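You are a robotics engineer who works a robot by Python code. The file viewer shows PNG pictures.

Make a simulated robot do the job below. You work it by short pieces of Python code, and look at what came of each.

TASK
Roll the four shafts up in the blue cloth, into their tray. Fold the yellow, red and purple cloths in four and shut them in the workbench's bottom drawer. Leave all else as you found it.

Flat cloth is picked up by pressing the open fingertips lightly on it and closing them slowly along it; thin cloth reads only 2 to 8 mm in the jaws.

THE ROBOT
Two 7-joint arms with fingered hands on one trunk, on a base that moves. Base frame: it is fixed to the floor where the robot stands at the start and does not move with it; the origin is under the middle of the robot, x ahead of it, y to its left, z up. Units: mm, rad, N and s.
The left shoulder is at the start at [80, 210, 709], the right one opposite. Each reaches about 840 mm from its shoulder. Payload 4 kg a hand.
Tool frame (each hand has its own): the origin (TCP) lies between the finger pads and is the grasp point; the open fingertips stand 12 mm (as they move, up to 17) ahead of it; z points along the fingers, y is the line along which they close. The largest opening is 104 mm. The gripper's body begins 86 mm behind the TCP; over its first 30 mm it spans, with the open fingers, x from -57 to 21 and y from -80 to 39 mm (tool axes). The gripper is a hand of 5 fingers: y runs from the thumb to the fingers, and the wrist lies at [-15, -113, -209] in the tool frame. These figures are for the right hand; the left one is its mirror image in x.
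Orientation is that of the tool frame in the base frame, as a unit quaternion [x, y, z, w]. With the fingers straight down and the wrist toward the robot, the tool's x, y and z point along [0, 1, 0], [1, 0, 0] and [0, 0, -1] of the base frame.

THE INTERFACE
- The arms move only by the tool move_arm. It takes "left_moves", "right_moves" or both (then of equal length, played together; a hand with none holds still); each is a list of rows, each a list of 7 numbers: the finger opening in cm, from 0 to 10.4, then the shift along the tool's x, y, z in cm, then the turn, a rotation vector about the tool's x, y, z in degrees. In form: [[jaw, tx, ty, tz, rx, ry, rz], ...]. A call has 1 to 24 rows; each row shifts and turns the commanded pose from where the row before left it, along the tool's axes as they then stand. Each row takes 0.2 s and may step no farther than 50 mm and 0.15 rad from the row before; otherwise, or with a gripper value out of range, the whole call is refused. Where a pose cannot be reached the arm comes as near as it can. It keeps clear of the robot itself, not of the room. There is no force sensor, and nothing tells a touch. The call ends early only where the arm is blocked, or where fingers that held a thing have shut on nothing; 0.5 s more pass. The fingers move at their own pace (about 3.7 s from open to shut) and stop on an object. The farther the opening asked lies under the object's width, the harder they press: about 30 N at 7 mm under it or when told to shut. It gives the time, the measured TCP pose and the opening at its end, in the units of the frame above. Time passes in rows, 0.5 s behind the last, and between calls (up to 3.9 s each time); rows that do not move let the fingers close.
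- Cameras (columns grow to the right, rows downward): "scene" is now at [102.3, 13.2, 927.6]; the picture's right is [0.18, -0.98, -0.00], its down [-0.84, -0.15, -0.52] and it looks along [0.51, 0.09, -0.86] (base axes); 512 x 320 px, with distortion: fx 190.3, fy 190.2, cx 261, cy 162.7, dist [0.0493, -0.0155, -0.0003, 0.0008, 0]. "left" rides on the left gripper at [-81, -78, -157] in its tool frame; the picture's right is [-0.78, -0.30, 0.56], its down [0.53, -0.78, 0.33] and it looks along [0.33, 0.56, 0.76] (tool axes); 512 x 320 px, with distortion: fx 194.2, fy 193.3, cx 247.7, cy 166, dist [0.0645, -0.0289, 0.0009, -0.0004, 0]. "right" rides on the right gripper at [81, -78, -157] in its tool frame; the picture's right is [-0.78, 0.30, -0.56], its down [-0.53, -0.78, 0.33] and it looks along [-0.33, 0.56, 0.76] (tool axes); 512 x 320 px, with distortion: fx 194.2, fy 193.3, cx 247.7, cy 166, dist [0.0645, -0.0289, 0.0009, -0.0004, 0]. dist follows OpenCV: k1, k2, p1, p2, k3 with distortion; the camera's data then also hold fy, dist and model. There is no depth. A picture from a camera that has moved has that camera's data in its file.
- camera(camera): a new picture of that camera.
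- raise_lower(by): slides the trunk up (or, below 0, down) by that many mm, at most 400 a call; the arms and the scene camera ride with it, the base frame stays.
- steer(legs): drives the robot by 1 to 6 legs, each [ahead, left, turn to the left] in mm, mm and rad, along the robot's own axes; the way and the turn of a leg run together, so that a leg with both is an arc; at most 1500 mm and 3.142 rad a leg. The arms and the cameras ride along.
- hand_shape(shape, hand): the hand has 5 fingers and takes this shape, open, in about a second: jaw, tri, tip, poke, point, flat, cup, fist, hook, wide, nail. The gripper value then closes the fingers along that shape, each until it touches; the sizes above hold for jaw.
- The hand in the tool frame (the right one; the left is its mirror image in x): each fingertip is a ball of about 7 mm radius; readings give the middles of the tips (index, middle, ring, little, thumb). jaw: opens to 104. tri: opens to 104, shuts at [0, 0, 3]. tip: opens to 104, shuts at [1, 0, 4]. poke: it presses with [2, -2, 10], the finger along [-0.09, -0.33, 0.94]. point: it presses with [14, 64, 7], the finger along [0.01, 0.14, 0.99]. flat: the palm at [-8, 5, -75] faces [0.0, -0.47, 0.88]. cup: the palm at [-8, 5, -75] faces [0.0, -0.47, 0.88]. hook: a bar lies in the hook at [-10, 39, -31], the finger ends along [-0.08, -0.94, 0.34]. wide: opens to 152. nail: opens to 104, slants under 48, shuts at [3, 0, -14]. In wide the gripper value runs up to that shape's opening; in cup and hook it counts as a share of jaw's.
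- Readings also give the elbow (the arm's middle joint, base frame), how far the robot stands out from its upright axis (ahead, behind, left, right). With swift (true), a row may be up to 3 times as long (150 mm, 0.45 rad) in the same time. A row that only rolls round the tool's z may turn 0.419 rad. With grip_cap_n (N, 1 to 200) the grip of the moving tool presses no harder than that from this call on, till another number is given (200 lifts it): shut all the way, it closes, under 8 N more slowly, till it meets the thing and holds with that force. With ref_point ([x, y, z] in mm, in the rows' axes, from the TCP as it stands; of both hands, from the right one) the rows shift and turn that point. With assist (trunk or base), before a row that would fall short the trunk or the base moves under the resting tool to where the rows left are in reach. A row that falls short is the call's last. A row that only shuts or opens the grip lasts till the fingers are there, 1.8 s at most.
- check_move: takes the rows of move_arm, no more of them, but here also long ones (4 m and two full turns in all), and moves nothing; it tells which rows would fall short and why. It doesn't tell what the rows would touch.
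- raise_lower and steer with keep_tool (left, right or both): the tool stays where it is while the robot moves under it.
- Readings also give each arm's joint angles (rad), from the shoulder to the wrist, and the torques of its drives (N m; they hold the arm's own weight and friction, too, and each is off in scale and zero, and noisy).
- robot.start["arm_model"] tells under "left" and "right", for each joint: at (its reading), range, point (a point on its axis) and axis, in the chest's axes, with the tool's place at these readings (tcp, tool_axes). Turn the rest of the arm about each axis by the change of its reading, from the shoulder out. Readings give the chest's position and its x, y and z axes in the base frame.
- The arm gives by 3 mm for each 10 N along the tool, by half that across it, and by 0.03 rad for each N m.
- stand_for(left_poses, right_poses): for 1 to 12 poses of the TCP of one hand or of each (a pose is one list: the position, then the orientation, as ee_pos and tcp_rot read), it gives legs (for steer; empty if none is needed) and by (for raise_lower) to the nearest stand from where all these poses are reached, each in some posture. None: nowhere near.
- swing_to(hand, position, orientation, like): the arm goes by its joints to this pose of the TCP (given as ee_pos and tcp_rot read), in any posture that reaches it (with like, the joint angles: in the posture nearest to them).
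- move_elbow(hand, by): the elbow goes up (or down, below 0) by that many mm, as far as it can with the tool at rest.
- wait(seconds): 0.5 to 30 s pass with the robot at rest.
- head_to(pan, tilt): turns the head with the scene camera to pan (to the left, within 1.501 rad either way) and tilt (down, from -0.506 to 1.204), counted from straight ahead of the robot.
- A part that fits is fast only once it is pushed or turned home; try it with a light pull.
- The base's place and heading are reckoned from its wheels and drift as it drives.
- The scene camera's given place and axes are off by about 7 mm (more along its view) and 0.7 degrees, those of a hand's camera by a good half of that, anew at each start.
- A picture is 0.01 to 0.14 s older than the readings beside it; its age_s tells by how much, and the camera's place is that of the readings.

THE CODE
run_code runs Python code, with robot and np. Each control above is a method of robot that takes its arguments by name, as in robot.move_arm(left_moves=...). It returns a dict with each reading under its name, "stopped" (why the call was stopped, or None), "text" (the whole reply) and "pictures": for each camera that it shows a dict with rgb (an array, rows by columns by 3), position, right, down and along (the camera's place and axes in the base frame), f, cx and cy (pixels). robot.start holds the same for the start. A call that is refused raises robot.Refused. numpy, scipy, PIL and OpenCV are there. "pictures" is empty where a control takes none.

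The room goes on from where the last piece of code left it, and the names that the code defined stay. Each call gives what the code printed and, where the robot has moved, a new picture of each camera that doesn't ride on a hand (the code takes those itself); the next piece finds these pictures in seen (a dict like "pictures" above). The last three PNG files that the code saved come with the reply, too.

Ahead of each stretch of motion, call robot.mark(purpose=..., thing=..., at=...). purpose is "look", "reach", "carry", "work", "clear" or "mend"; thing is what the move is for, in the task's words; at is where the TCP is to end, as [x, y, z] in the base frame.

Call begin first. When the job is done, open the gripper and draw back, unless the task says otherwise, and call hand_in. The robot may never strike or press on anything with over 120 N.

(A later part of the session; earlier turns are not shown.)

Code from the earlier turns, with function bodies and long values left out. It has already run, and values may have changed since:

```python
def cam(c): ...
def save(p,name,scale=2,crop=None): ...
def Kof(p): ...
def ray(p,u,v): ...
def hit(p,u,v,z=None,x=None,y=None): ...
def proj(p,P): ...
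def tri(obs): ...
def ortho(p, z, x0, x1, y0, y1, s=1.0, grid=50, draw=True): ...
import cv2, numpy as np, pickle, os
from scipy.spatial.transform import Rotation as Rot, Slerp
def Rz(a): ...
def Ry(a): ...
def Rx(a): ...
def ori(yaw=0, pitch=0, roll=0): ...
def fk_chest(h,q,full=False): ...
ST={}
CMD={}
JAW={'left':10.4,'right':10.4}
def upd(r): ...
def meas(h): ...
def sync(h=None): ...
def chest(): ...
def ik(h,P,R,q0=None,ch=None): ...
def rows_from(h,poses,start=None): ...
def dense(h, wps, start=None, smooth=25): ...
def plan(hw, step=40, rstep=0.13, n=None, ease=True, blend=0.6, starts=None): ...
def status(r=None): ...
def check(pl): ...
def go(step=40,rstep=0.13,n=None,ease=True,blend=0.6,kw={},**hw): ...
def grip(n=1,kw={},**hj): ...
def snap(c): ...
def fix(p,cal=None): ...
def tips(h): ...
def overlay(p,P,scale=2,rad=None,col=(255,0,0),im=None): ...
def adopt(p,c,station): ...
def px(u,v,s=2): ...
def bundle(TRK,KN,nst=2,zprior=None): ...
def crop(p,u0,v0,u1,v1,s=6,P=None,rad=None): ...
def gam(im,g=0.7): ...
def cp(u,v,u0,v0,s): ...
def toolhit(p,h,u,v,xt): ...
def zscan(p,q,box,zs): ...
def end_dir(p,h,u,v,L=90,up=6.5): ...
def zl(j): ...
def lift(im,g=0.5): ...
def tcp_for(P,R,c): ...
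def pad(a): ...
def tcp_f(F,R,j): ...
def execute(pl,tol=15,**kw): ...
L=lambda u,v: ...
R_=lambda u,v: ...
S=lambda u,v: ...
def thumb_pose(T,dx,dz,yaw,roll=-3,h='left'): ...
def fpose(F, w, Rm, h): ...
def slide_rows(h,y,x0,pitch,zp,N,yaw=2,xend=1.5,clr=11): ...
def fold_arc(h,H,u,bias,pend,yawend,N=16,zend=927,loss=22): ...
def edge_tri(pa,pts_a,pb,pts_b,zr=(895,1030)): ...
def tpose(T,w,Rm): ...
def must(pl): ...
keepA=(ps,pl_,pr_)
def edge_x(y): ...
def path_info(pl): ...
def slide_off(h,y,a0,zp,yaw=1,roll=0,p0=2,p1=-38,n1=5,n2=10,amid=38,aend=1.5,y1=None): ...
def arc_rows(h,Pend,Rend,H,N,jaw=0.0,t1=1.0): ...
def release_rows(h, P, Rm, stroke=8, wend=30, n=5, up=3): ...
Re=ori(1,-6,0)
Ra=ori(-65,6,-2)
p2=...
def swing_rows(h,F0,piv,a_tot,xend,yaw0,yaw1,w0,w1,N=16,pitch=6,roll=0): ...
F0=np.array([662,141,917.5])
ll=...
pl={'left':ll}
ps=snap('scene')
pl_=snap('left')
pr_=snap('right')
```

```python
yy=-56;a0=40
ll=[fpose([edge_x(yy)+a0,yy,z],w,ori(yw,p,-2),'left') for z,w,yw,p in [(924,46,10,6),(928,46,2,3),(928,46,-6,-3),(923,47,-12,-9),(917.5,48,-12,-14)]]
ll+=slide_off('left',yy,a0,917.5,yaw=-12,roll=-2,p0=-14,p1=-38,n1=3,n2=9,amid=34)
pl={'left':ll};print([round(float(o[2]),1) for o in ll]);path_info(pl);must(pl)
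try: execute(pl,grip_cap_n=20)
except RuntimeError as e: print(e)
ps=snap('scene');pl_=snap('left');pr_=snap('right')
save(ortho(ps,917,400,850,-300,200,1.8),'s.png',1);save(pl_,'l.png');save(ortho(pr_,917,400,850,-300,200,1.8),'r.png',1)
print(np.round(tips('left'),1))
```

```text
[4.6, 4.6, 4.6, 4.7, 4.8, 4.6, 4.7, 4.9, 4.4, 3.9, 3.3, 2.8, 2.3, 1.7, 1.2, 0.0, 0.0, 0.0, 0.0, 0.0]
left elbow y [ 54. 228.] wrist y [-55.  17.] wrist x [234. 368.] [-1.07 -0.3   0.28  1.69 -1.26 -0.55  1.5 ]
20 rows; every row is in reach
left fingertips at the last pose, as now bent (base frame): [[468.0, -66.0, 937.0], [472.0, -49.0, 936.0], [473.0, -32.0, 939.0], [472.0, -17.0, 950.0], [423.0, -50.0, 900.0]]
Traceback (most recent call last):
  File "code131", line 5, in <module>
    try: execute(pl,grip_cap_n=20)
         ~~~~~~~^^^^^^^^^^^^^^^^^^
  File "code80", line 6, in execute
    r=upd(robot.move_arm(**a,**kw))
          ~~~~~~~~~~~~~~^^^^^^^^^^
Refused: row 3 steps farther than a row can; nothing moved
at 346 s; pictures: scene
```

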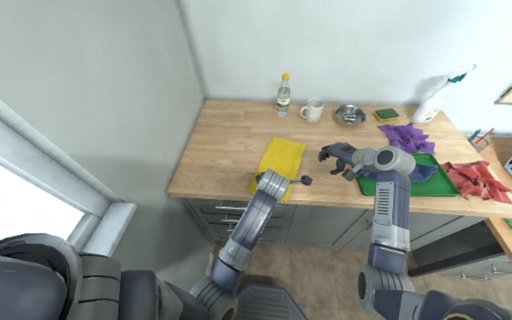

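```python
def subdiv(pl):
    N=len(next(iter(pl.values())));out={h:[] for h in pl};prev={h:(CMD[h][0],CMD[h][1],JAW[h]) for h in pl}
    for i in range(N):
        m=1
        for h in pl:
            P,Rm,j=pl[h][i];m=max(m,int(np.ceil(np.linalg.norm(np.array(P)-prev[h][0])/49)),int(np.ceil(Rot.from_matrix(prev[h][1].T@Rm).magnitude()/0.148)))
        for h in pl:
            P,Rm,j=pl[h][i];p0,R0,j0=prev[h];s_=Slerp([0,1],Rot.from_matrix([R0,Rm]))
            for k in range(1,m+1): out[h].append((p0+(np.array(P,float)-p0)*k/m,s_(k/m).as_matrix(),j0+(j-j0)*k/m))
            prev[h]=(np.array(P,float),Rm,j)
    return out
def run(pl,**kw):
    pl=subdiv(pl);must(pl)
    try: execute(pl,**kw)
    except RuntimeError as e: print('!!',e)
ll=[fpose([edge_x(yy)+a0,yy,z],w,ori(yw,p,-2),'left') for z,w,yw,p in [(924,46,11,5),(928,46,4,2),(928,46,-3,-1),(926,47,-9,-5),(921,48,-12,-10),(917.5,48,-12,-15)]]
ll+=slide_off('left',yy,a0,917.5,yaw=-12,roll=-2,p0=-15,p1=-38,n1=3,n2=9,amid=34)
run({'left':ll},grip_cap_n=20)
ps=snap('scene');pl_=snap('left');pr_=snap('right')
save(ortho(ps,917,400,850,-300,200,1.8),'s.png',1);save(pl_,'l.png');save(ortho(pr_,917,400,850,-300,200,1.8),'r.png',1)
print(np.round(tips('left'),1))
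```

```text
21 rows; every row is in reach
left fingertips at the last pose, as now bent (base frame): [[468.0, -66.0, 936.0], [472.0, -49.0, 936.0], [473.0, -32.0, 939.0], [472.0, -17.0, 950.0], [423.0, -50.0, 900.0]]
t=350.8 | L [443.9 -55.  920.4] w=7.9 err [ 1.2 -1.  -1.3] 0.3deg | R [ 559.9 -260.1  999.6] w=44.6 err [-0.1 -0.1 -0.4] 0.0deg 
[[458.  -64.  928.4]
 [462.5 -47.6 930.2]
 [459.8 -30.7 926.5]
 [458.5 -13.5 938.2]
 [447.7 -56.3 919.6]]
at 351 s; pictures: scene, s.png, l.png, r.png
```

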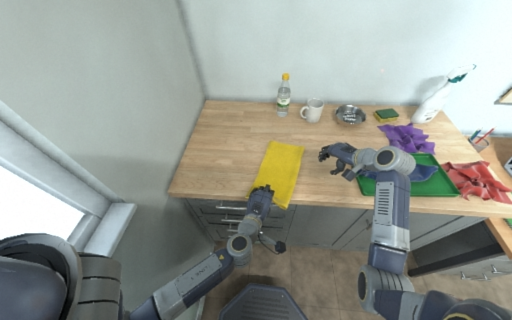

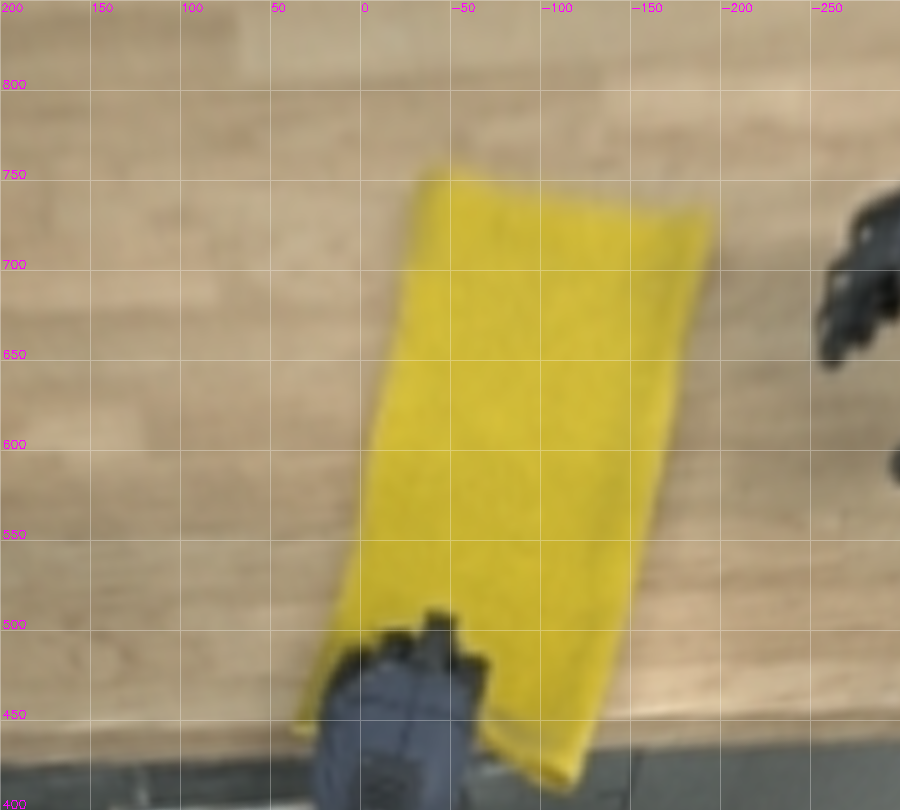

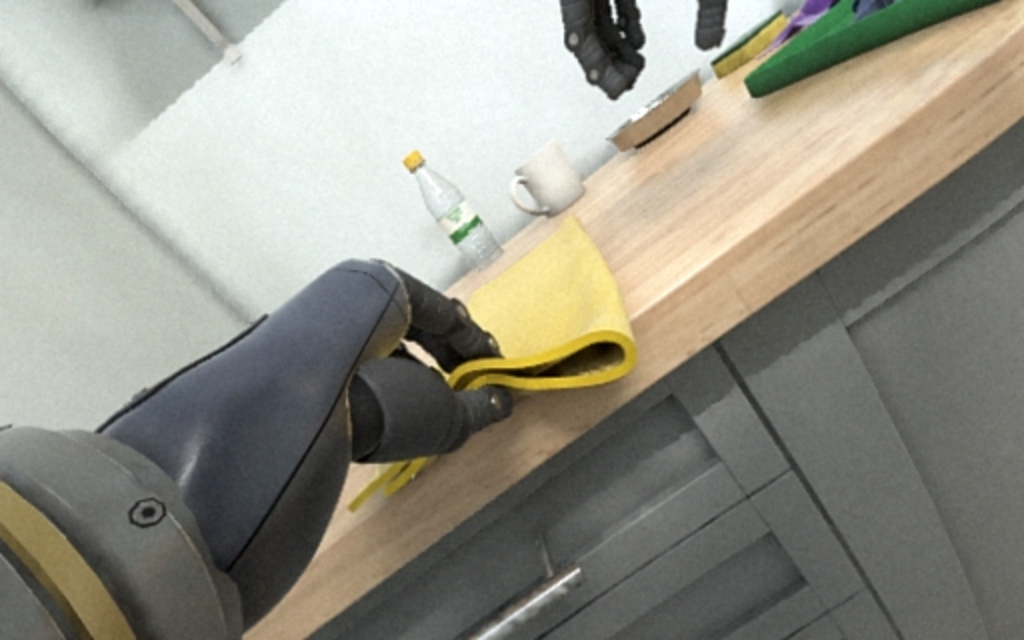

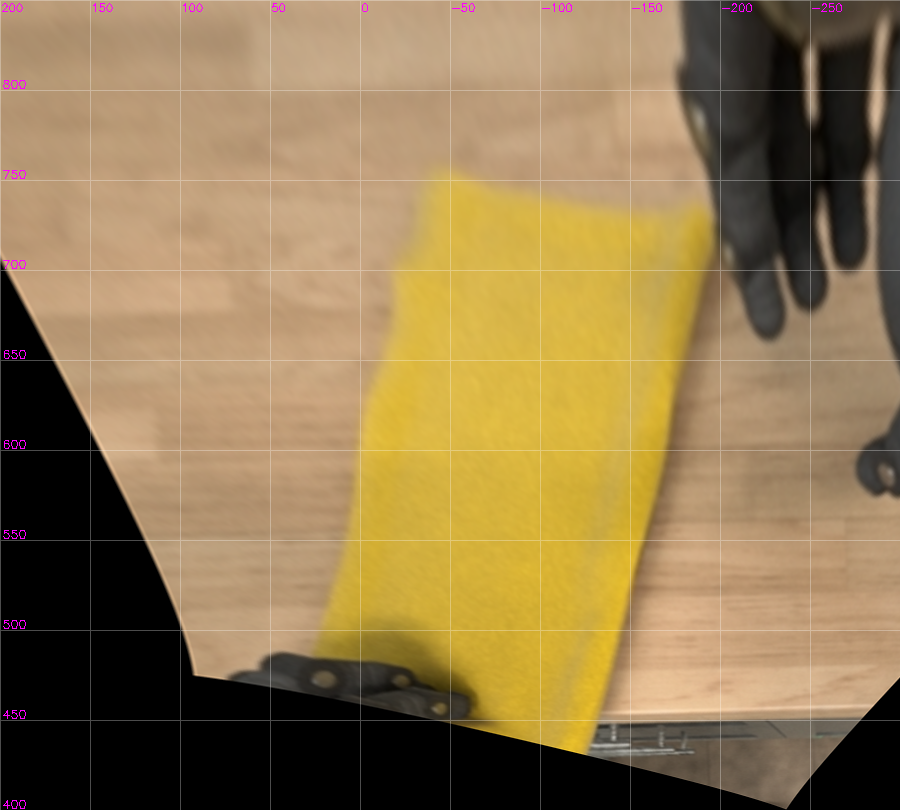

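```python
EL=[708,-115,932];Re=ori(-13.5,-4,0)
ll=arc_rows('left',EL,Re,118,14,t1=0.92)
rr=plan({'right':[([580,-335,1000],ori(45,-12),4.5)]},n=7)['right'];rr+=[rr[-1]]*7
robot.mark(purpose='work',thing='yellow cloth',at=EL)
pl={'left':ll,'right':rr};path_info(pl);run(pl)
ps=snap('scene');pl_=snap('left');pr_=snap('right')
save(ortho(ps,917,500,850,-300,150,2),'s.png',1);save(pl_,'l.png');save(pr_,'r.png')
```

```text
left elbow y [-10. 227.] wrist y [-65.  11.] wrist x [242. 566.] [-0.59  0.97  0.61  0.67 -0.48 -0.79 -0.  ]
right elbow y [-360. -326.] wrist y [-455. -369.] wrist x [445. 481.] [ 0.49  0.62 -0.15  1.26  0.85 -1.46 -1.06]
14 rows; every row is in reach
left fingertips at the last pose, as now bent (base frame): [[713.0, -121.0, 958.0], [719.0, -106.0, 960.0], [715.0, -89.0, 963.0], [721.0, -74.0, 974.0], [700.0, -113.0, 958.0]]
right fingertips at the last pose, as now bent (base frame): [[596.0, -311.0, 1002.0], [609.0, -322.0, 1002.0], [620.0, -335.0, 1006.0], [630.0, -346.0, 1018.0], [559.0, -356.0, 991.0]]
t=354.2 | L [ 698.1 -113.5  959.9] w=7.6 err [ 1.9 -1.2 -1. ] 0.2deg | R [ 580.1 -335.9  999.1] w=44.6 err [ 0.1 -0.9 -0.9] 0.1deg
at 355 s; pictures: scene, s.png, l.png, r.png
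```

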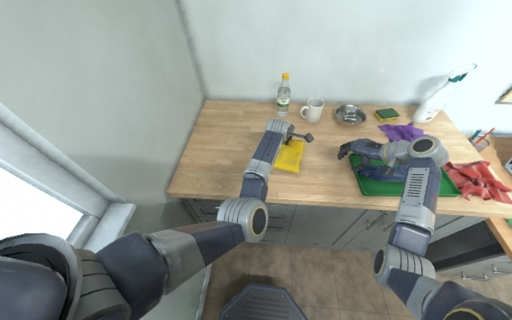

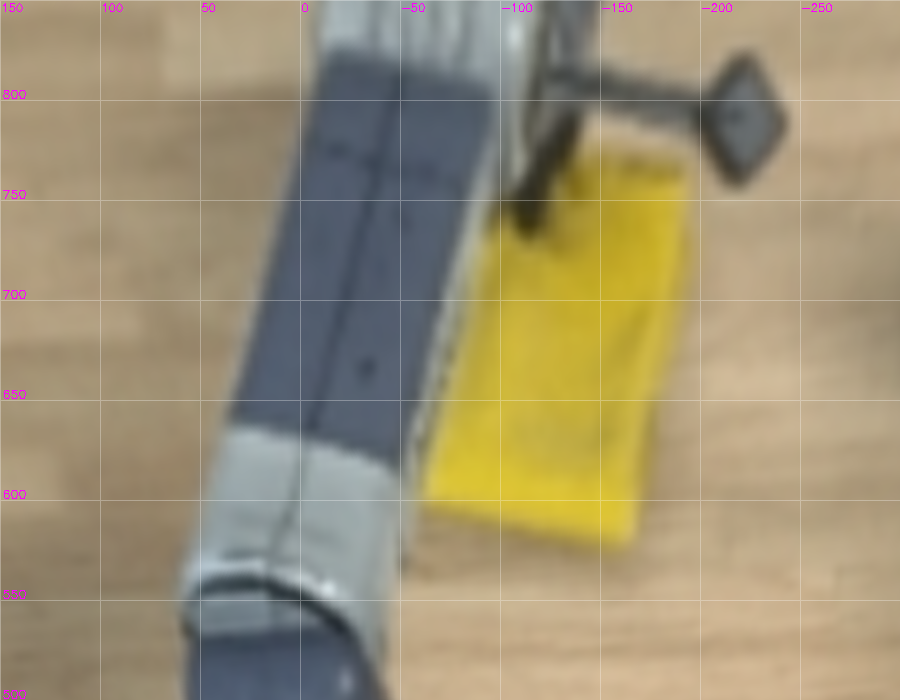

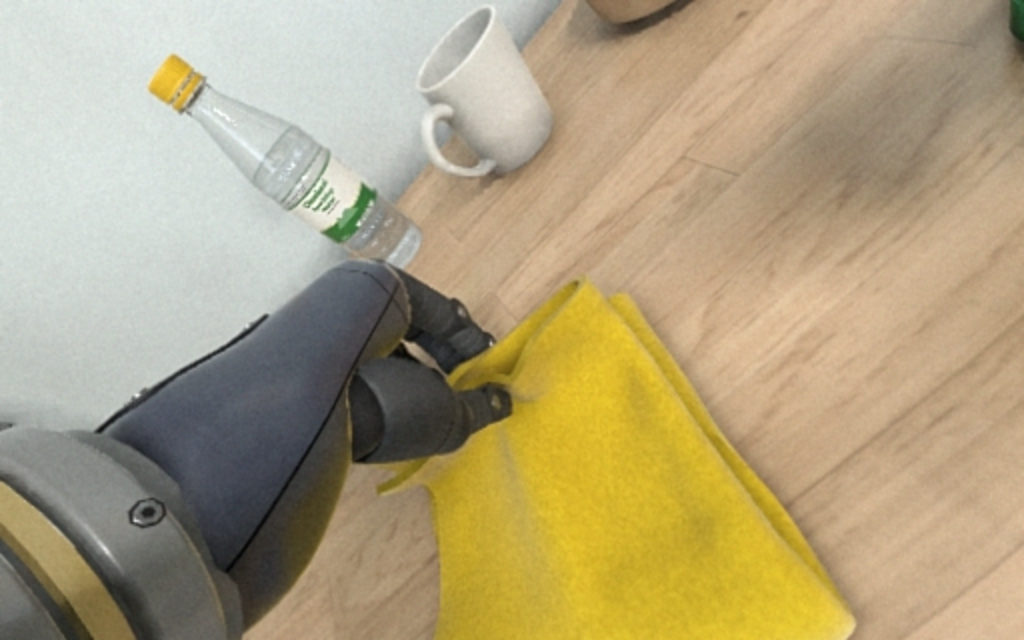

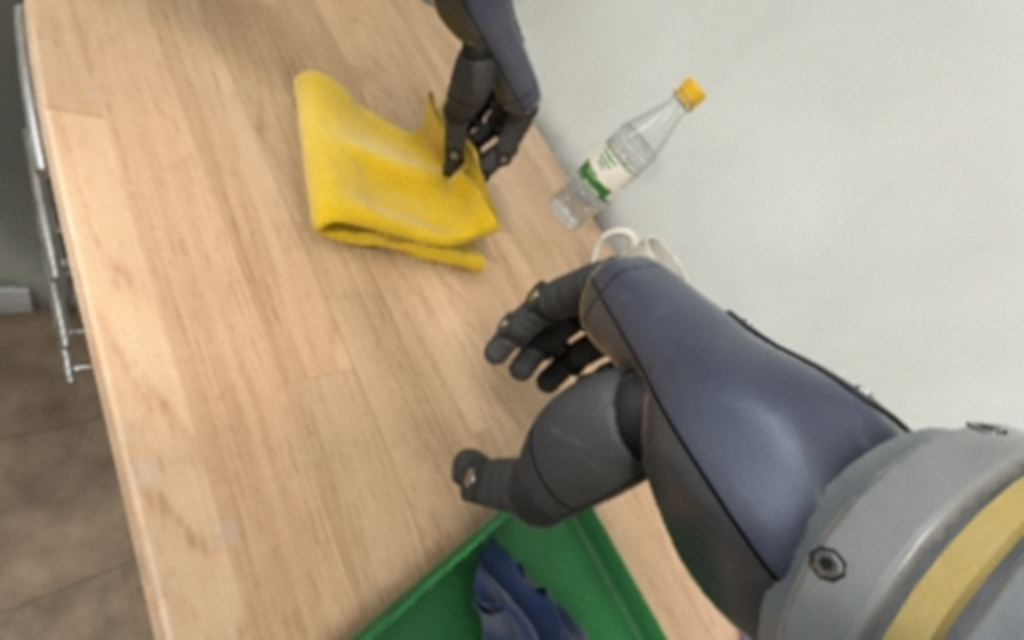

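```python
print('low',tri([(pl_,*px(627,295)),(pr_,*px(484,266))]));print('top',tri([(pl_,*px(584,281)),(pr_,*px(498,227))]));print('top left',tri([(pl_,*px(379,490)),(pr_,*px(431,93))]));print('fold',tri([(pl_,*px(855,625)),(pr_,*px(315,228))]))
```

```text
low (array([ 718.138, -197.465,  926.022]), array([0.2, 0.2]))
top (array([ 711.22 , -184.161,  965.73 ]), array([0.6, 0.6]))
top left (array([690.462, -51.577, 983.222]), array([0.7, 0.7]))
fold (array([ 573.68 , -163.485,  918.533]), array([1.5, 1.5]))
at 355 s; pictures: none, as the robot has not moved
```

```python
Re=ori(-14,-2,0)
ll=plan({'left':[([703,-121,935],Re,0)]},n=3)['left']
ll+=release_rows('left',ll[-1][0],Re,stroke=14,wend=36,n=6,up=3)
ll+=plan({'left':[(ll[-1][0]+[6,0,30],Re,4.0),([660,-60,1020],ori(-14,-8),5.0)]},step=[14,28],starts={'left':ll[-1]})['left']
robot.mark(purpose='work',thing='yellow cloth',at=[703,-121,935])
run({'left':ll})
ps=snap('scene');pl_=snap('left');pr_=snap('right')
save(ortho(pl_,922,500,850,-300,150,2),'s.png',1);save(pl_,'l.png');save(crop(pr_,110,10,300,170,5),'r.png',1)
```

```text
17 rows; left hand would fall short: row 7, 8, 9 (row 7: joint 4 at its end (1 is at the shoulder); short by 6.0 mm and 0.0 rad; another posture of the arm reaches the last pose; with assist the robot looks for a place from which the rows are in reach)
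left fingertips at the last pose, as now bent (base frame): [[676.0, -69.0, 1017.0], [682.0, -54.0, 1020.0], [678.0, -36.0, 1022.0], [685.0, -22.0, 1033.0], [663.0, -60.0, 1018.0]]
Traceback (most recent call last):
  File "code135", line 6, in <module>
    run({'left':ll})
    ~~~^^^^^^^^^^^^^
  File "code132", line 13, in run
    pl=subdiv(pl);must(pl)
                  ~~~~^^^^
  File "code111", line 4, in must
    if not r['text'].startswith('every row is in reach'): raise RuntimeError('not in reach')
                                                          ^^^^^^^^^^^^^^^^^^^^^^^^^^^^^^^^^^
RuntimeError: not in reach
at 355 s; pictures: scene
```

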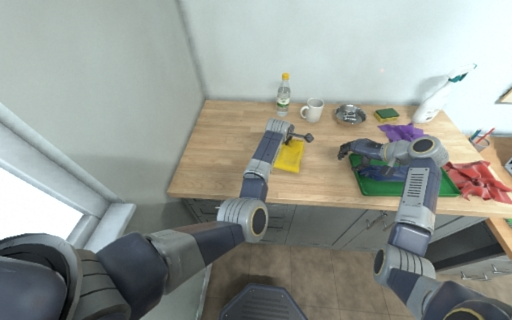

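```python
Re=ori(-15,-10,0)
ll=plan({'left':[([703,-121,935],Re,0)]},n=3)['left']
ll+=release_rows('left',ll[-1][0],Re,stroke=14,wend=36,n=6,up=3)
ll+=plan({'left':[(ll[-1][0]+[4,0,30],Re,4.0),([660,-60,1020],ori(-14,-10),5.0)]},step=[14,28],starts={'left':ll[-1]})['left']
run({'left':ll})
ps=snap('scene');pl_=snap('left');pr_=snap('right')
save(ortho(pl_,922,500,850,-300,150,2),'s.png',1);save(pl_,'l.png');save(crop(pr_,110,10,300,170,5),'r.png',1)
```

```text
17 rows; every row is in reach
left fingertips at the last pose, as now bent (base frame): [[676.0, -69.0, 1018.0], [682.0, -54.0, 1021.0], [678.0, -36.0, 1022.0], [685.0, -22.0, 1034.0], [663.0, -60.0, 1018.0]]
t=359.3 | L [ 661.7  -60.2 1019.8] w=50.0 err [ 1.7 -0.2 -0.2] 0.3deg | R [ 580.2 -336.   999. ] w=44.6 err [ 0.2 -1.  -1. ] 0.1deg
at 359 s; pictures: scene, s.png, l.png, r.png
```

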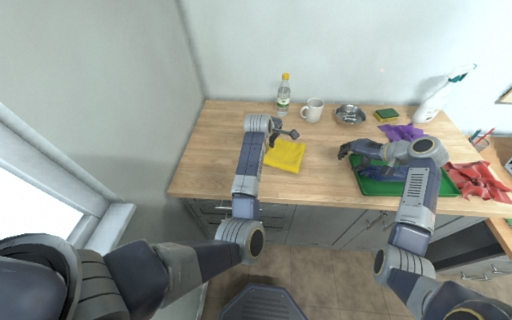

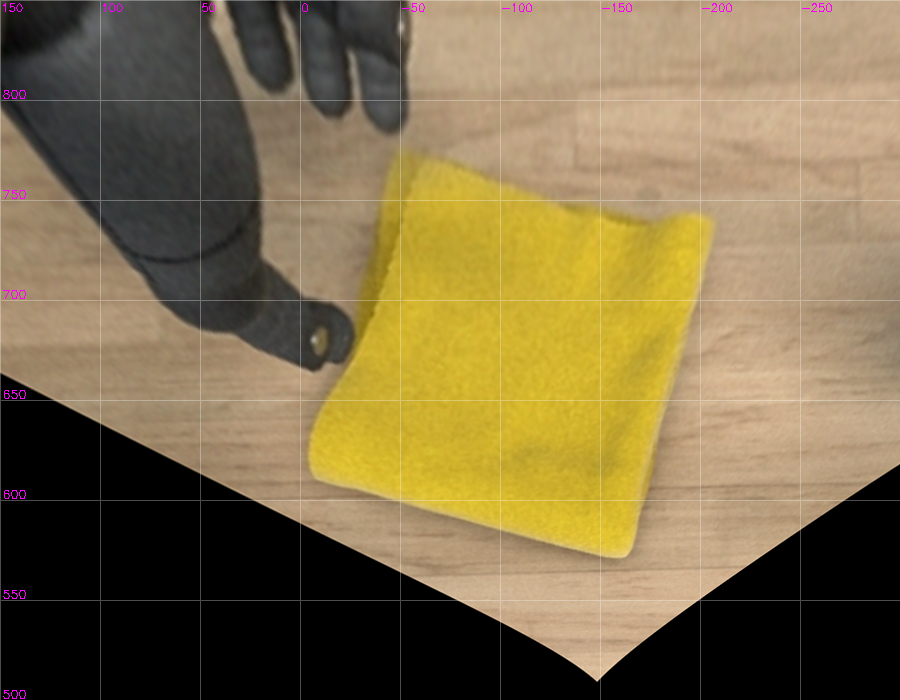

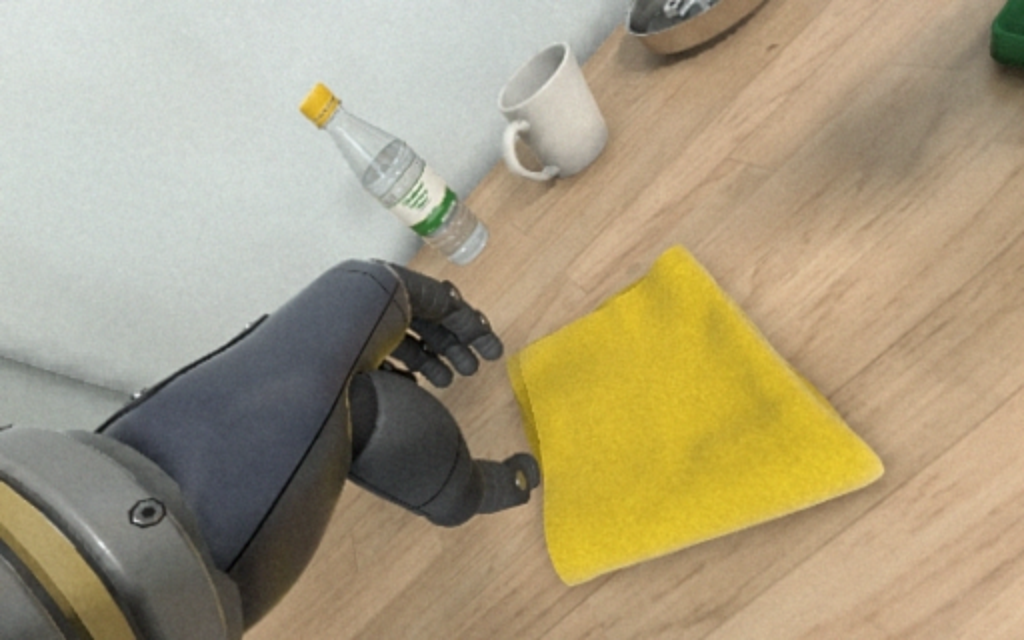

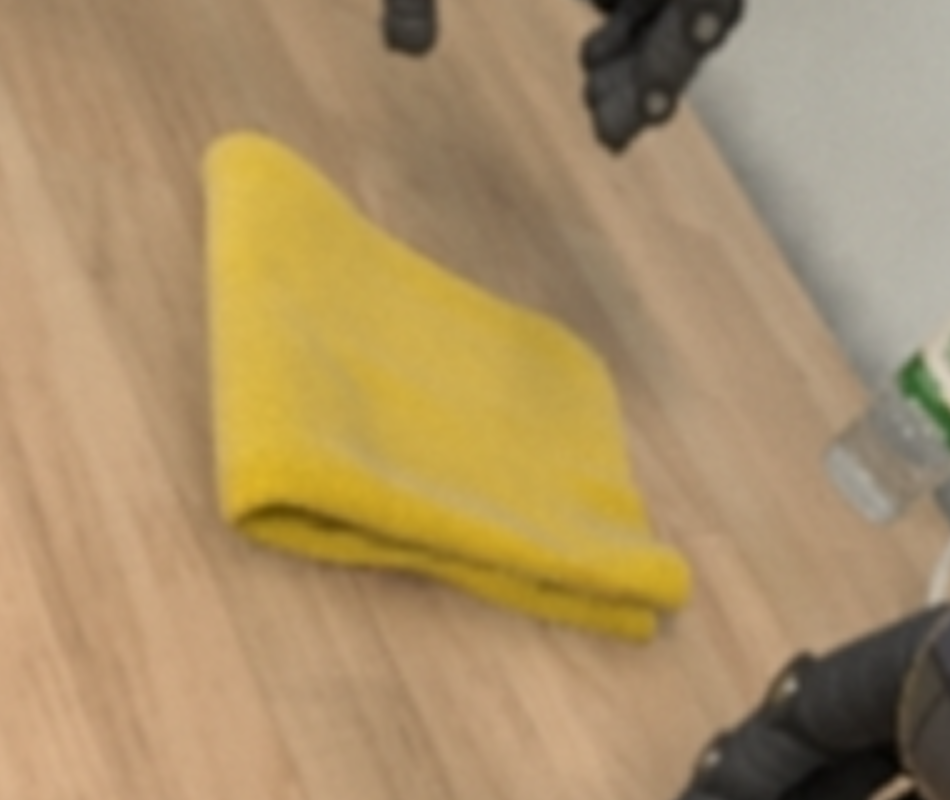

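```python
robot.mark(purpose='carry',thing='folded yellow cloth',at=[560,212,928])
Fa=np.array([655,-110,922.]);Fb=np.array([585,212,922.]);Ra=ori(-14,4,-2);Rb=ori(2,4,-2)
p1=plan({'left':[fpose(Fa+[0,5,30],50,Ra,'left'),fpose(Fa,50,Ra,'left')]},step=[28,10])['left']
p2=plan({'left':[fpose(Fb,50,Rb,'left')]},step=28,starts={'left':p1[-1]})['left']
p3=plan({'left':[fpose(Fb+[0,0,35],50,Rb,'left'),([520,100,1030],ori(-5,-10),5.0)]},step=[14,35],starts={'left':p2[-1]})['left']
pl={'left':p1+p2+p3};path_info(pl);run(pl)
ps=snap('scene');pl_=snap('left')
save(ortho(ps,922,420,850,-100,380,2),'s.png',1);save(ortho(pl_,922,420,850,-100,380,2),'l.png',1)
```

```text
left elbow y [-9. 76.] wrist y [-57. 230.] wrist x [374. 534.] [-0.71  0.33  0.8   1.92 -0.05 -1.35 -0.26]
28 rows; every row is in reach
left fingertips at the last pose, as now bent (base frame): [[553.0, 91.0, 1031.0], [554.0, 108.0, 1031.0], [556.0, 124.0, 1035.0], [556.0, 139.0, 1047.0], [489.0, 103.0, 1021.0]]
t=362.4 | L [588.3  65.1 933.2] w=50.4 err [ 2.7 -2.4  5. ] 0.9deg | R [ 579.6 -336.   999.2] w=44.6 err [-0.4 -1.  -0.8] 0.1deg 
t=365.7 | L [ 521.2  100.6 1030.3] w=49.7 err [1.2 0.6 0.3] 0.4deg | R [ 580.3 -335.5  999.1] w=44.6 err [ 0.3 -0.5 -0.9] 0.1deg
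at 366 s; pictures: scene, s.png, l.png
```

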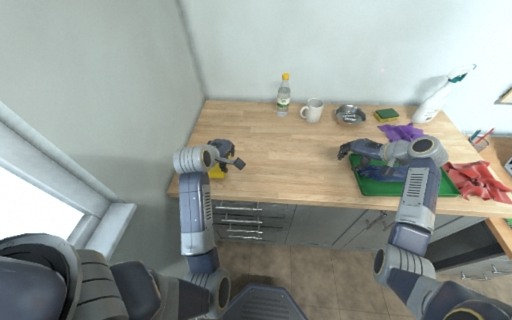

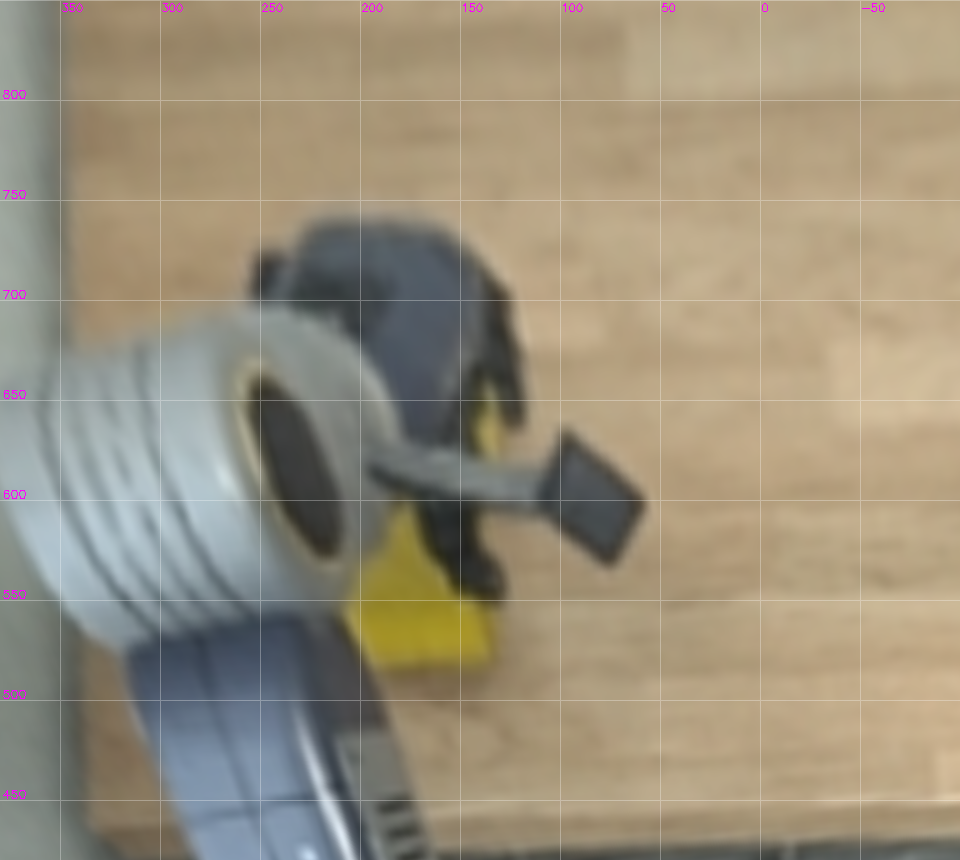

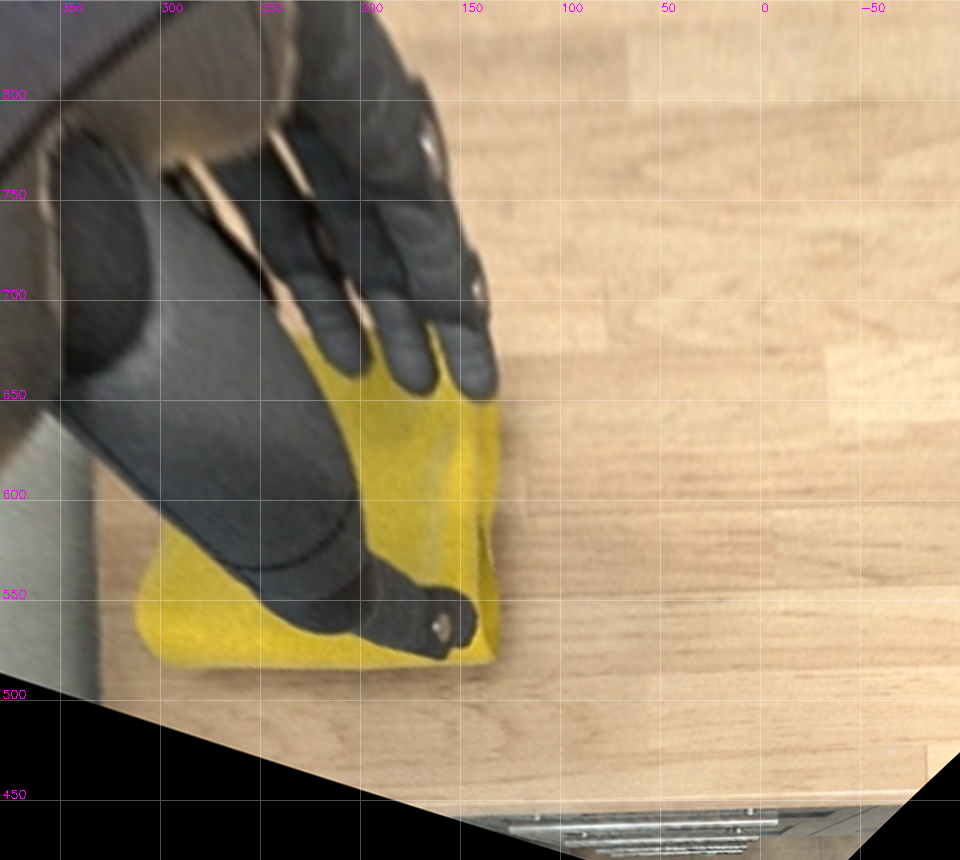

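```python
p=keepA[0]
for q in [(700,450),(1020,355),(660,385)]: print('desk',np.round(hit(p,*px(*q),z=750)))
print('bench corner',np.round(hit(p,*px(682,375),z=910)))
robot.mark(purpose='reach',thing='red cloth',at=[560,-900,1000])
b=ST['robot x, y, heading']
r=upd(robot.steer(legs=[[22-b[0]+0.007*660,-740-b[1],-b[2]]]));print(ST['robot x, y, heading'])
r=upd(robot.head_to(pan=-0.12,tilt=0.95));sync();status(r)
ps=snap('scene');pl_=snap('left');pr_=snap('right')
save(ps,'s.png');save(pl_,'l.png');save(pr_,'r.png')
```

```text
desk [ 388. -989.  750.]
desk [  422. -1861.   750.]
desk [ 552. -980.  750.]
bench corner [ 489. -948.  910.]
[20.0, -737.2, -0.014]
t=370.6 | L [ 540.9 -566.7 1030.4] w=49.7 err [0. 0. 0.] 0.0deg | R [  598.3 -1002.9   999.2] w=44.6 err [0. 0. 0.] 0.0deg
at 371 s; pictures: scene, s.png, l.png, r.png
```

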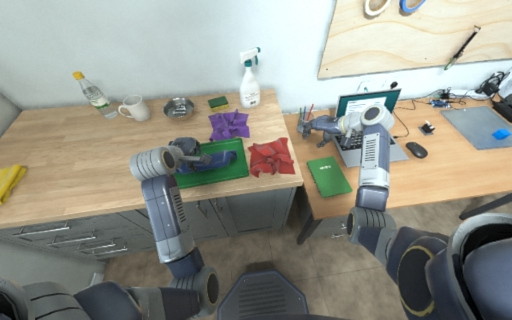

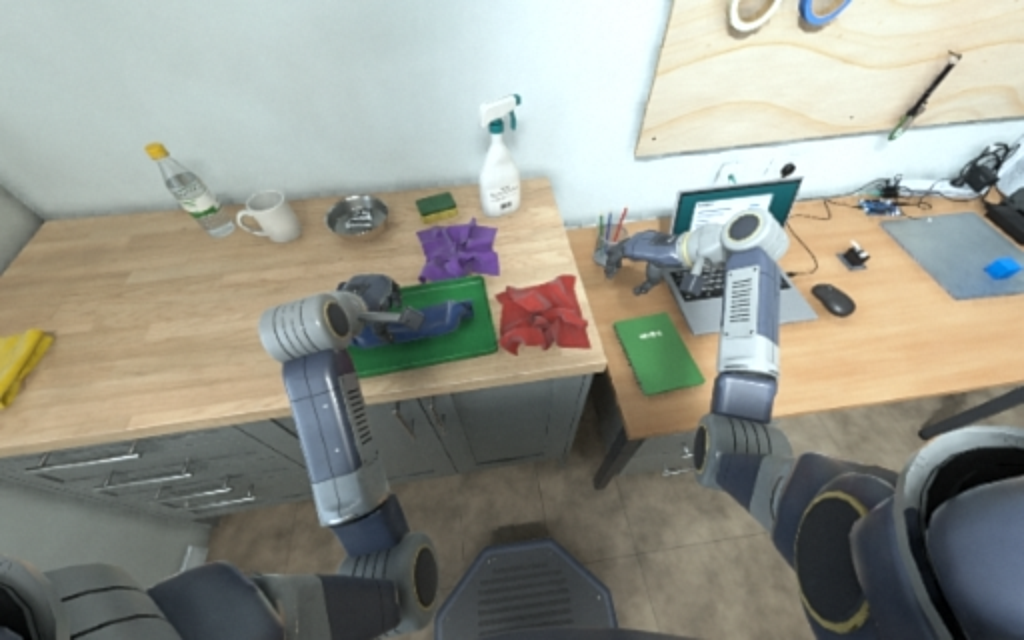

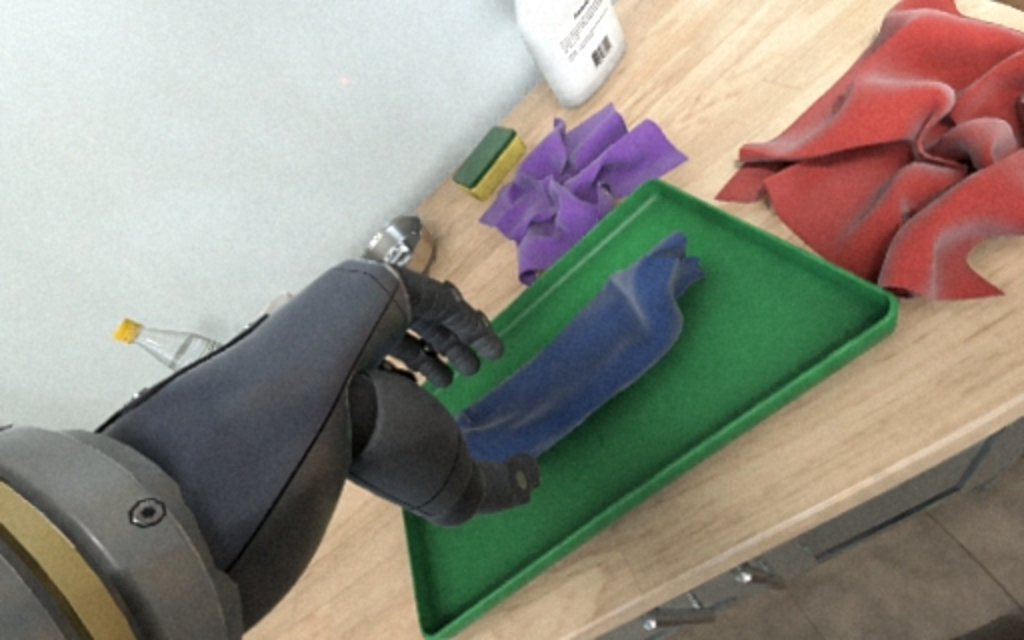

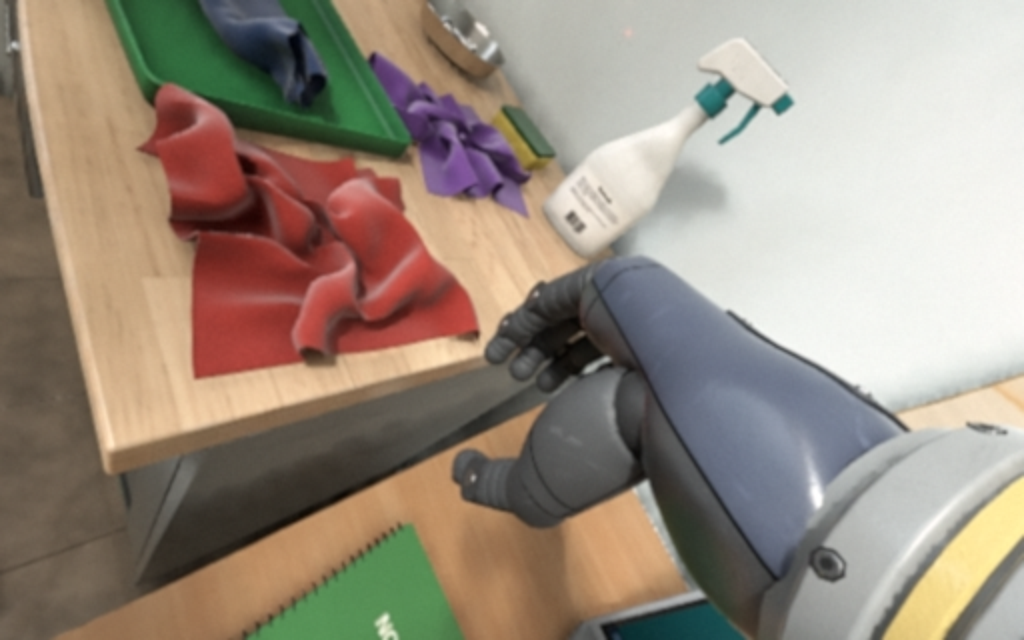

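```python
save(lift(ortho(ps,914,450,780,-1000,-670,2.8),0.75),'s.png',1)
save(lift(ortho(pl_,914,450,780,-1000,-670,2.8),0.75),'l.png',1)
save(lift(ortho(pr_,914,450,780,-1000,-670,2.8),0.75),'r.png',1)
print('NL corner',tri([(pl_,*px(1003,293)),(pr_,*px(137,148))]))
print('FL corner',tri([(pl_,*px(716,199)),(pr_,*px(400,181))]))
print('NR',hit(pr_,*px(196,378),z=912),'FR',hit(pr_,*px(479,335),z=914),'bench corner',hit(pr_,*px(108,453),z=909))
```

```text
NL corner (array([ 508.858, -777.473,  915.189]), array([1.2, 1.2]))
FL corner (array([ 692.103, -753.444,  904.216]), array([9.7, 9.7]))
NR [ 506.308 -926.739  912.   ] FR [ 701.005 -930.154  914.   ] bench corner [ 472.559 -952.608  909.   ]
at 371 s; pictures: s.png, l.png, r.png
```

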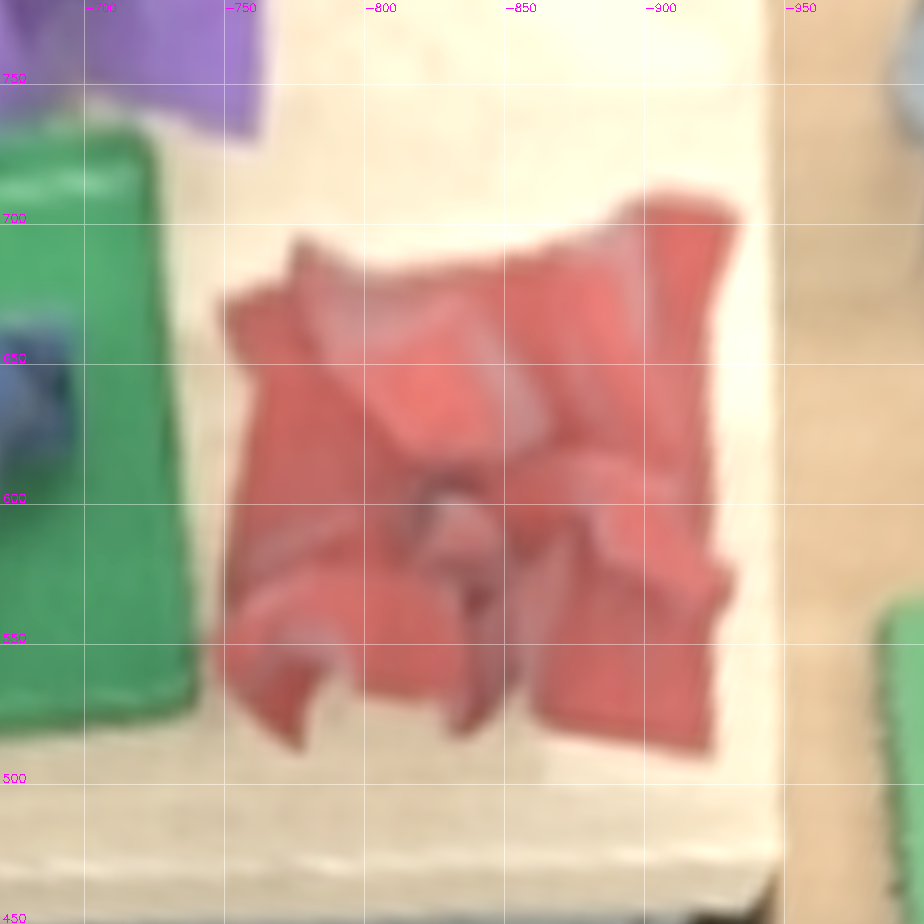

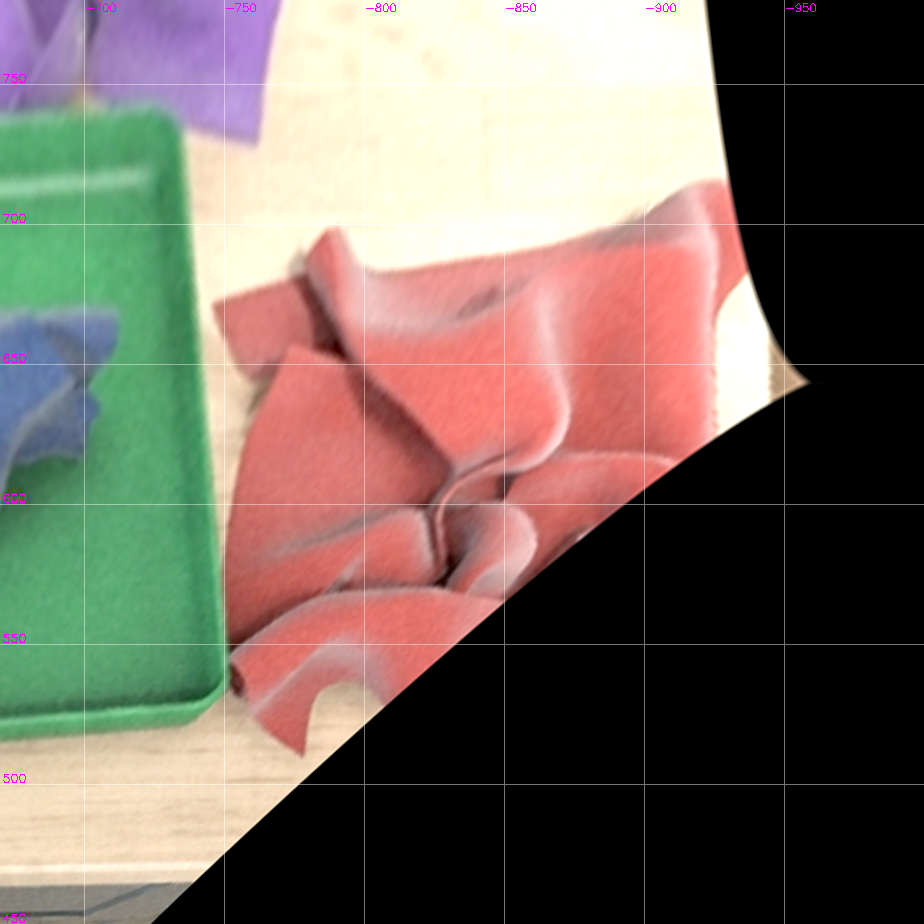

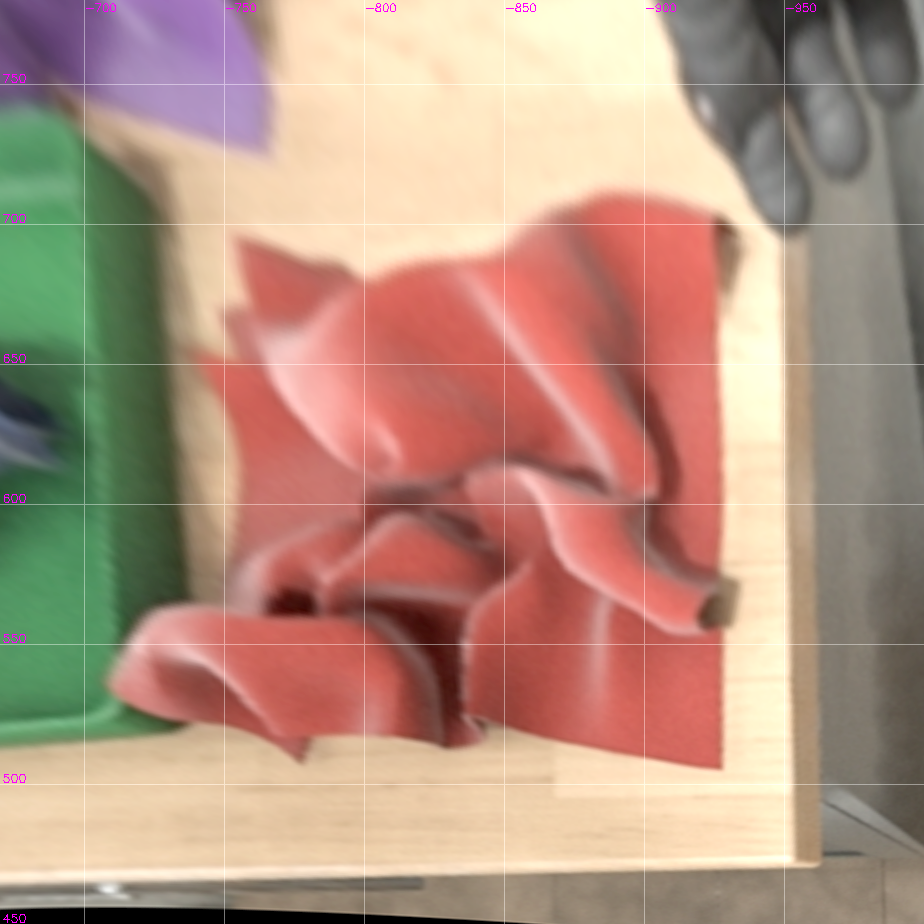

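```python
def edge_x(y): return 469.5-0.018*(y+890)
yy=-895;a0=76;Ra=ori(0,2,1);F0=np.array([edge_x(yy)+a0,yy,915.5])
p1=plan({'right':[fpose(F0+[0,-25,55],78,ori(10,-2),'right'),fpose(F0+[-2,0,16],78,Ra,'right'),fpose(F0,78,Ra,'right')],
         'left':[([515,-620,1020],ori(-12,-12),5.5),([500,-640,1010],ori(-15,-14),6.0),([500,-640,1010],ori(-15,-14),6.0)]},step=[30,22,8],blend=0.4)
robot.mark(purpose='reach',thing='red cloth',at=[499,-895,921]);run(p1)
robot.mark(purpose='work',thing='red cloth',at=[463,-895,920])
run({'right':slide_off('right',yy,a0,915.5,yaw=0,roll=1,n1=5,n2=10)},grip_cap_n=20)
ps=snap('scene');pl_=snap('left');pr_=snap('right')
save(lift(ortho(ps,914,420,750,-1000,-670,2.8),0.75),'s.png',1)
save(lift(ortho(pl_,914,420,750,-1000,-670,2.8),0.75),'l.png',1);save(lift(pr_['rgb'],0.75),'r.png')
print(np.round(tips('right'),1))
```

```text
11 rows; every row is in reach
left fingertips at the last pose, as now bent (base frame): [[530.0, -655.0, 1013.0], [534.0, -638.0, 1013.0], [537.0, -623.0, 1017.0], [540.0, -608.0, 1029.0], [470.0, -633.0, 998.0]]
right fingertips at the last pose, as now bent (base frame): [[528.0, -889.0, 917.0], [529.0, -906.0, 916.0], [529.0, -923.0, 920.0], [532.0, -938.0, 932.0], [469.0, -895.0, 919.0]]
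t=373.9 | L [ 499.6 -640.6 1009.5] w=58.7 err [-0.4 -0.6 -0.5] 0.4deg | R [ 500.2 -894.6  923.6] w=76.0 err [0.7 0.5 2.5] 0.6deg 
18 rows; every row is in reach
right fingertips at the last pose, as now bent (base frame): [[500.0, -890.0, 945.0], [500.0, -907.0, 945.0], [499.0, -924.0, 947.0], [490.0, -939.0, 959.0], [426.0, -896.0, 888.0]]
t=378.5 | L [ 500.7 -640.6 1009.5] w=58.7 err [ 0.7 -0.6 -0.5] 0.1deg | R [ 461.5 -895.2  919.5] w=0.0 err [ 0.  -0.1 -0.4] 0.3deg 
[[ 467.3 -887.3  919.1]
 [ 466.5 -906.   917.6]
 [ 462.8 -922.1  918.4]
 [ 455.7 -938.7  928.1]
 [ 459.4 -895.   914.2]]
at 379 s; pictures: scene, s.png, l.png, r.png
```

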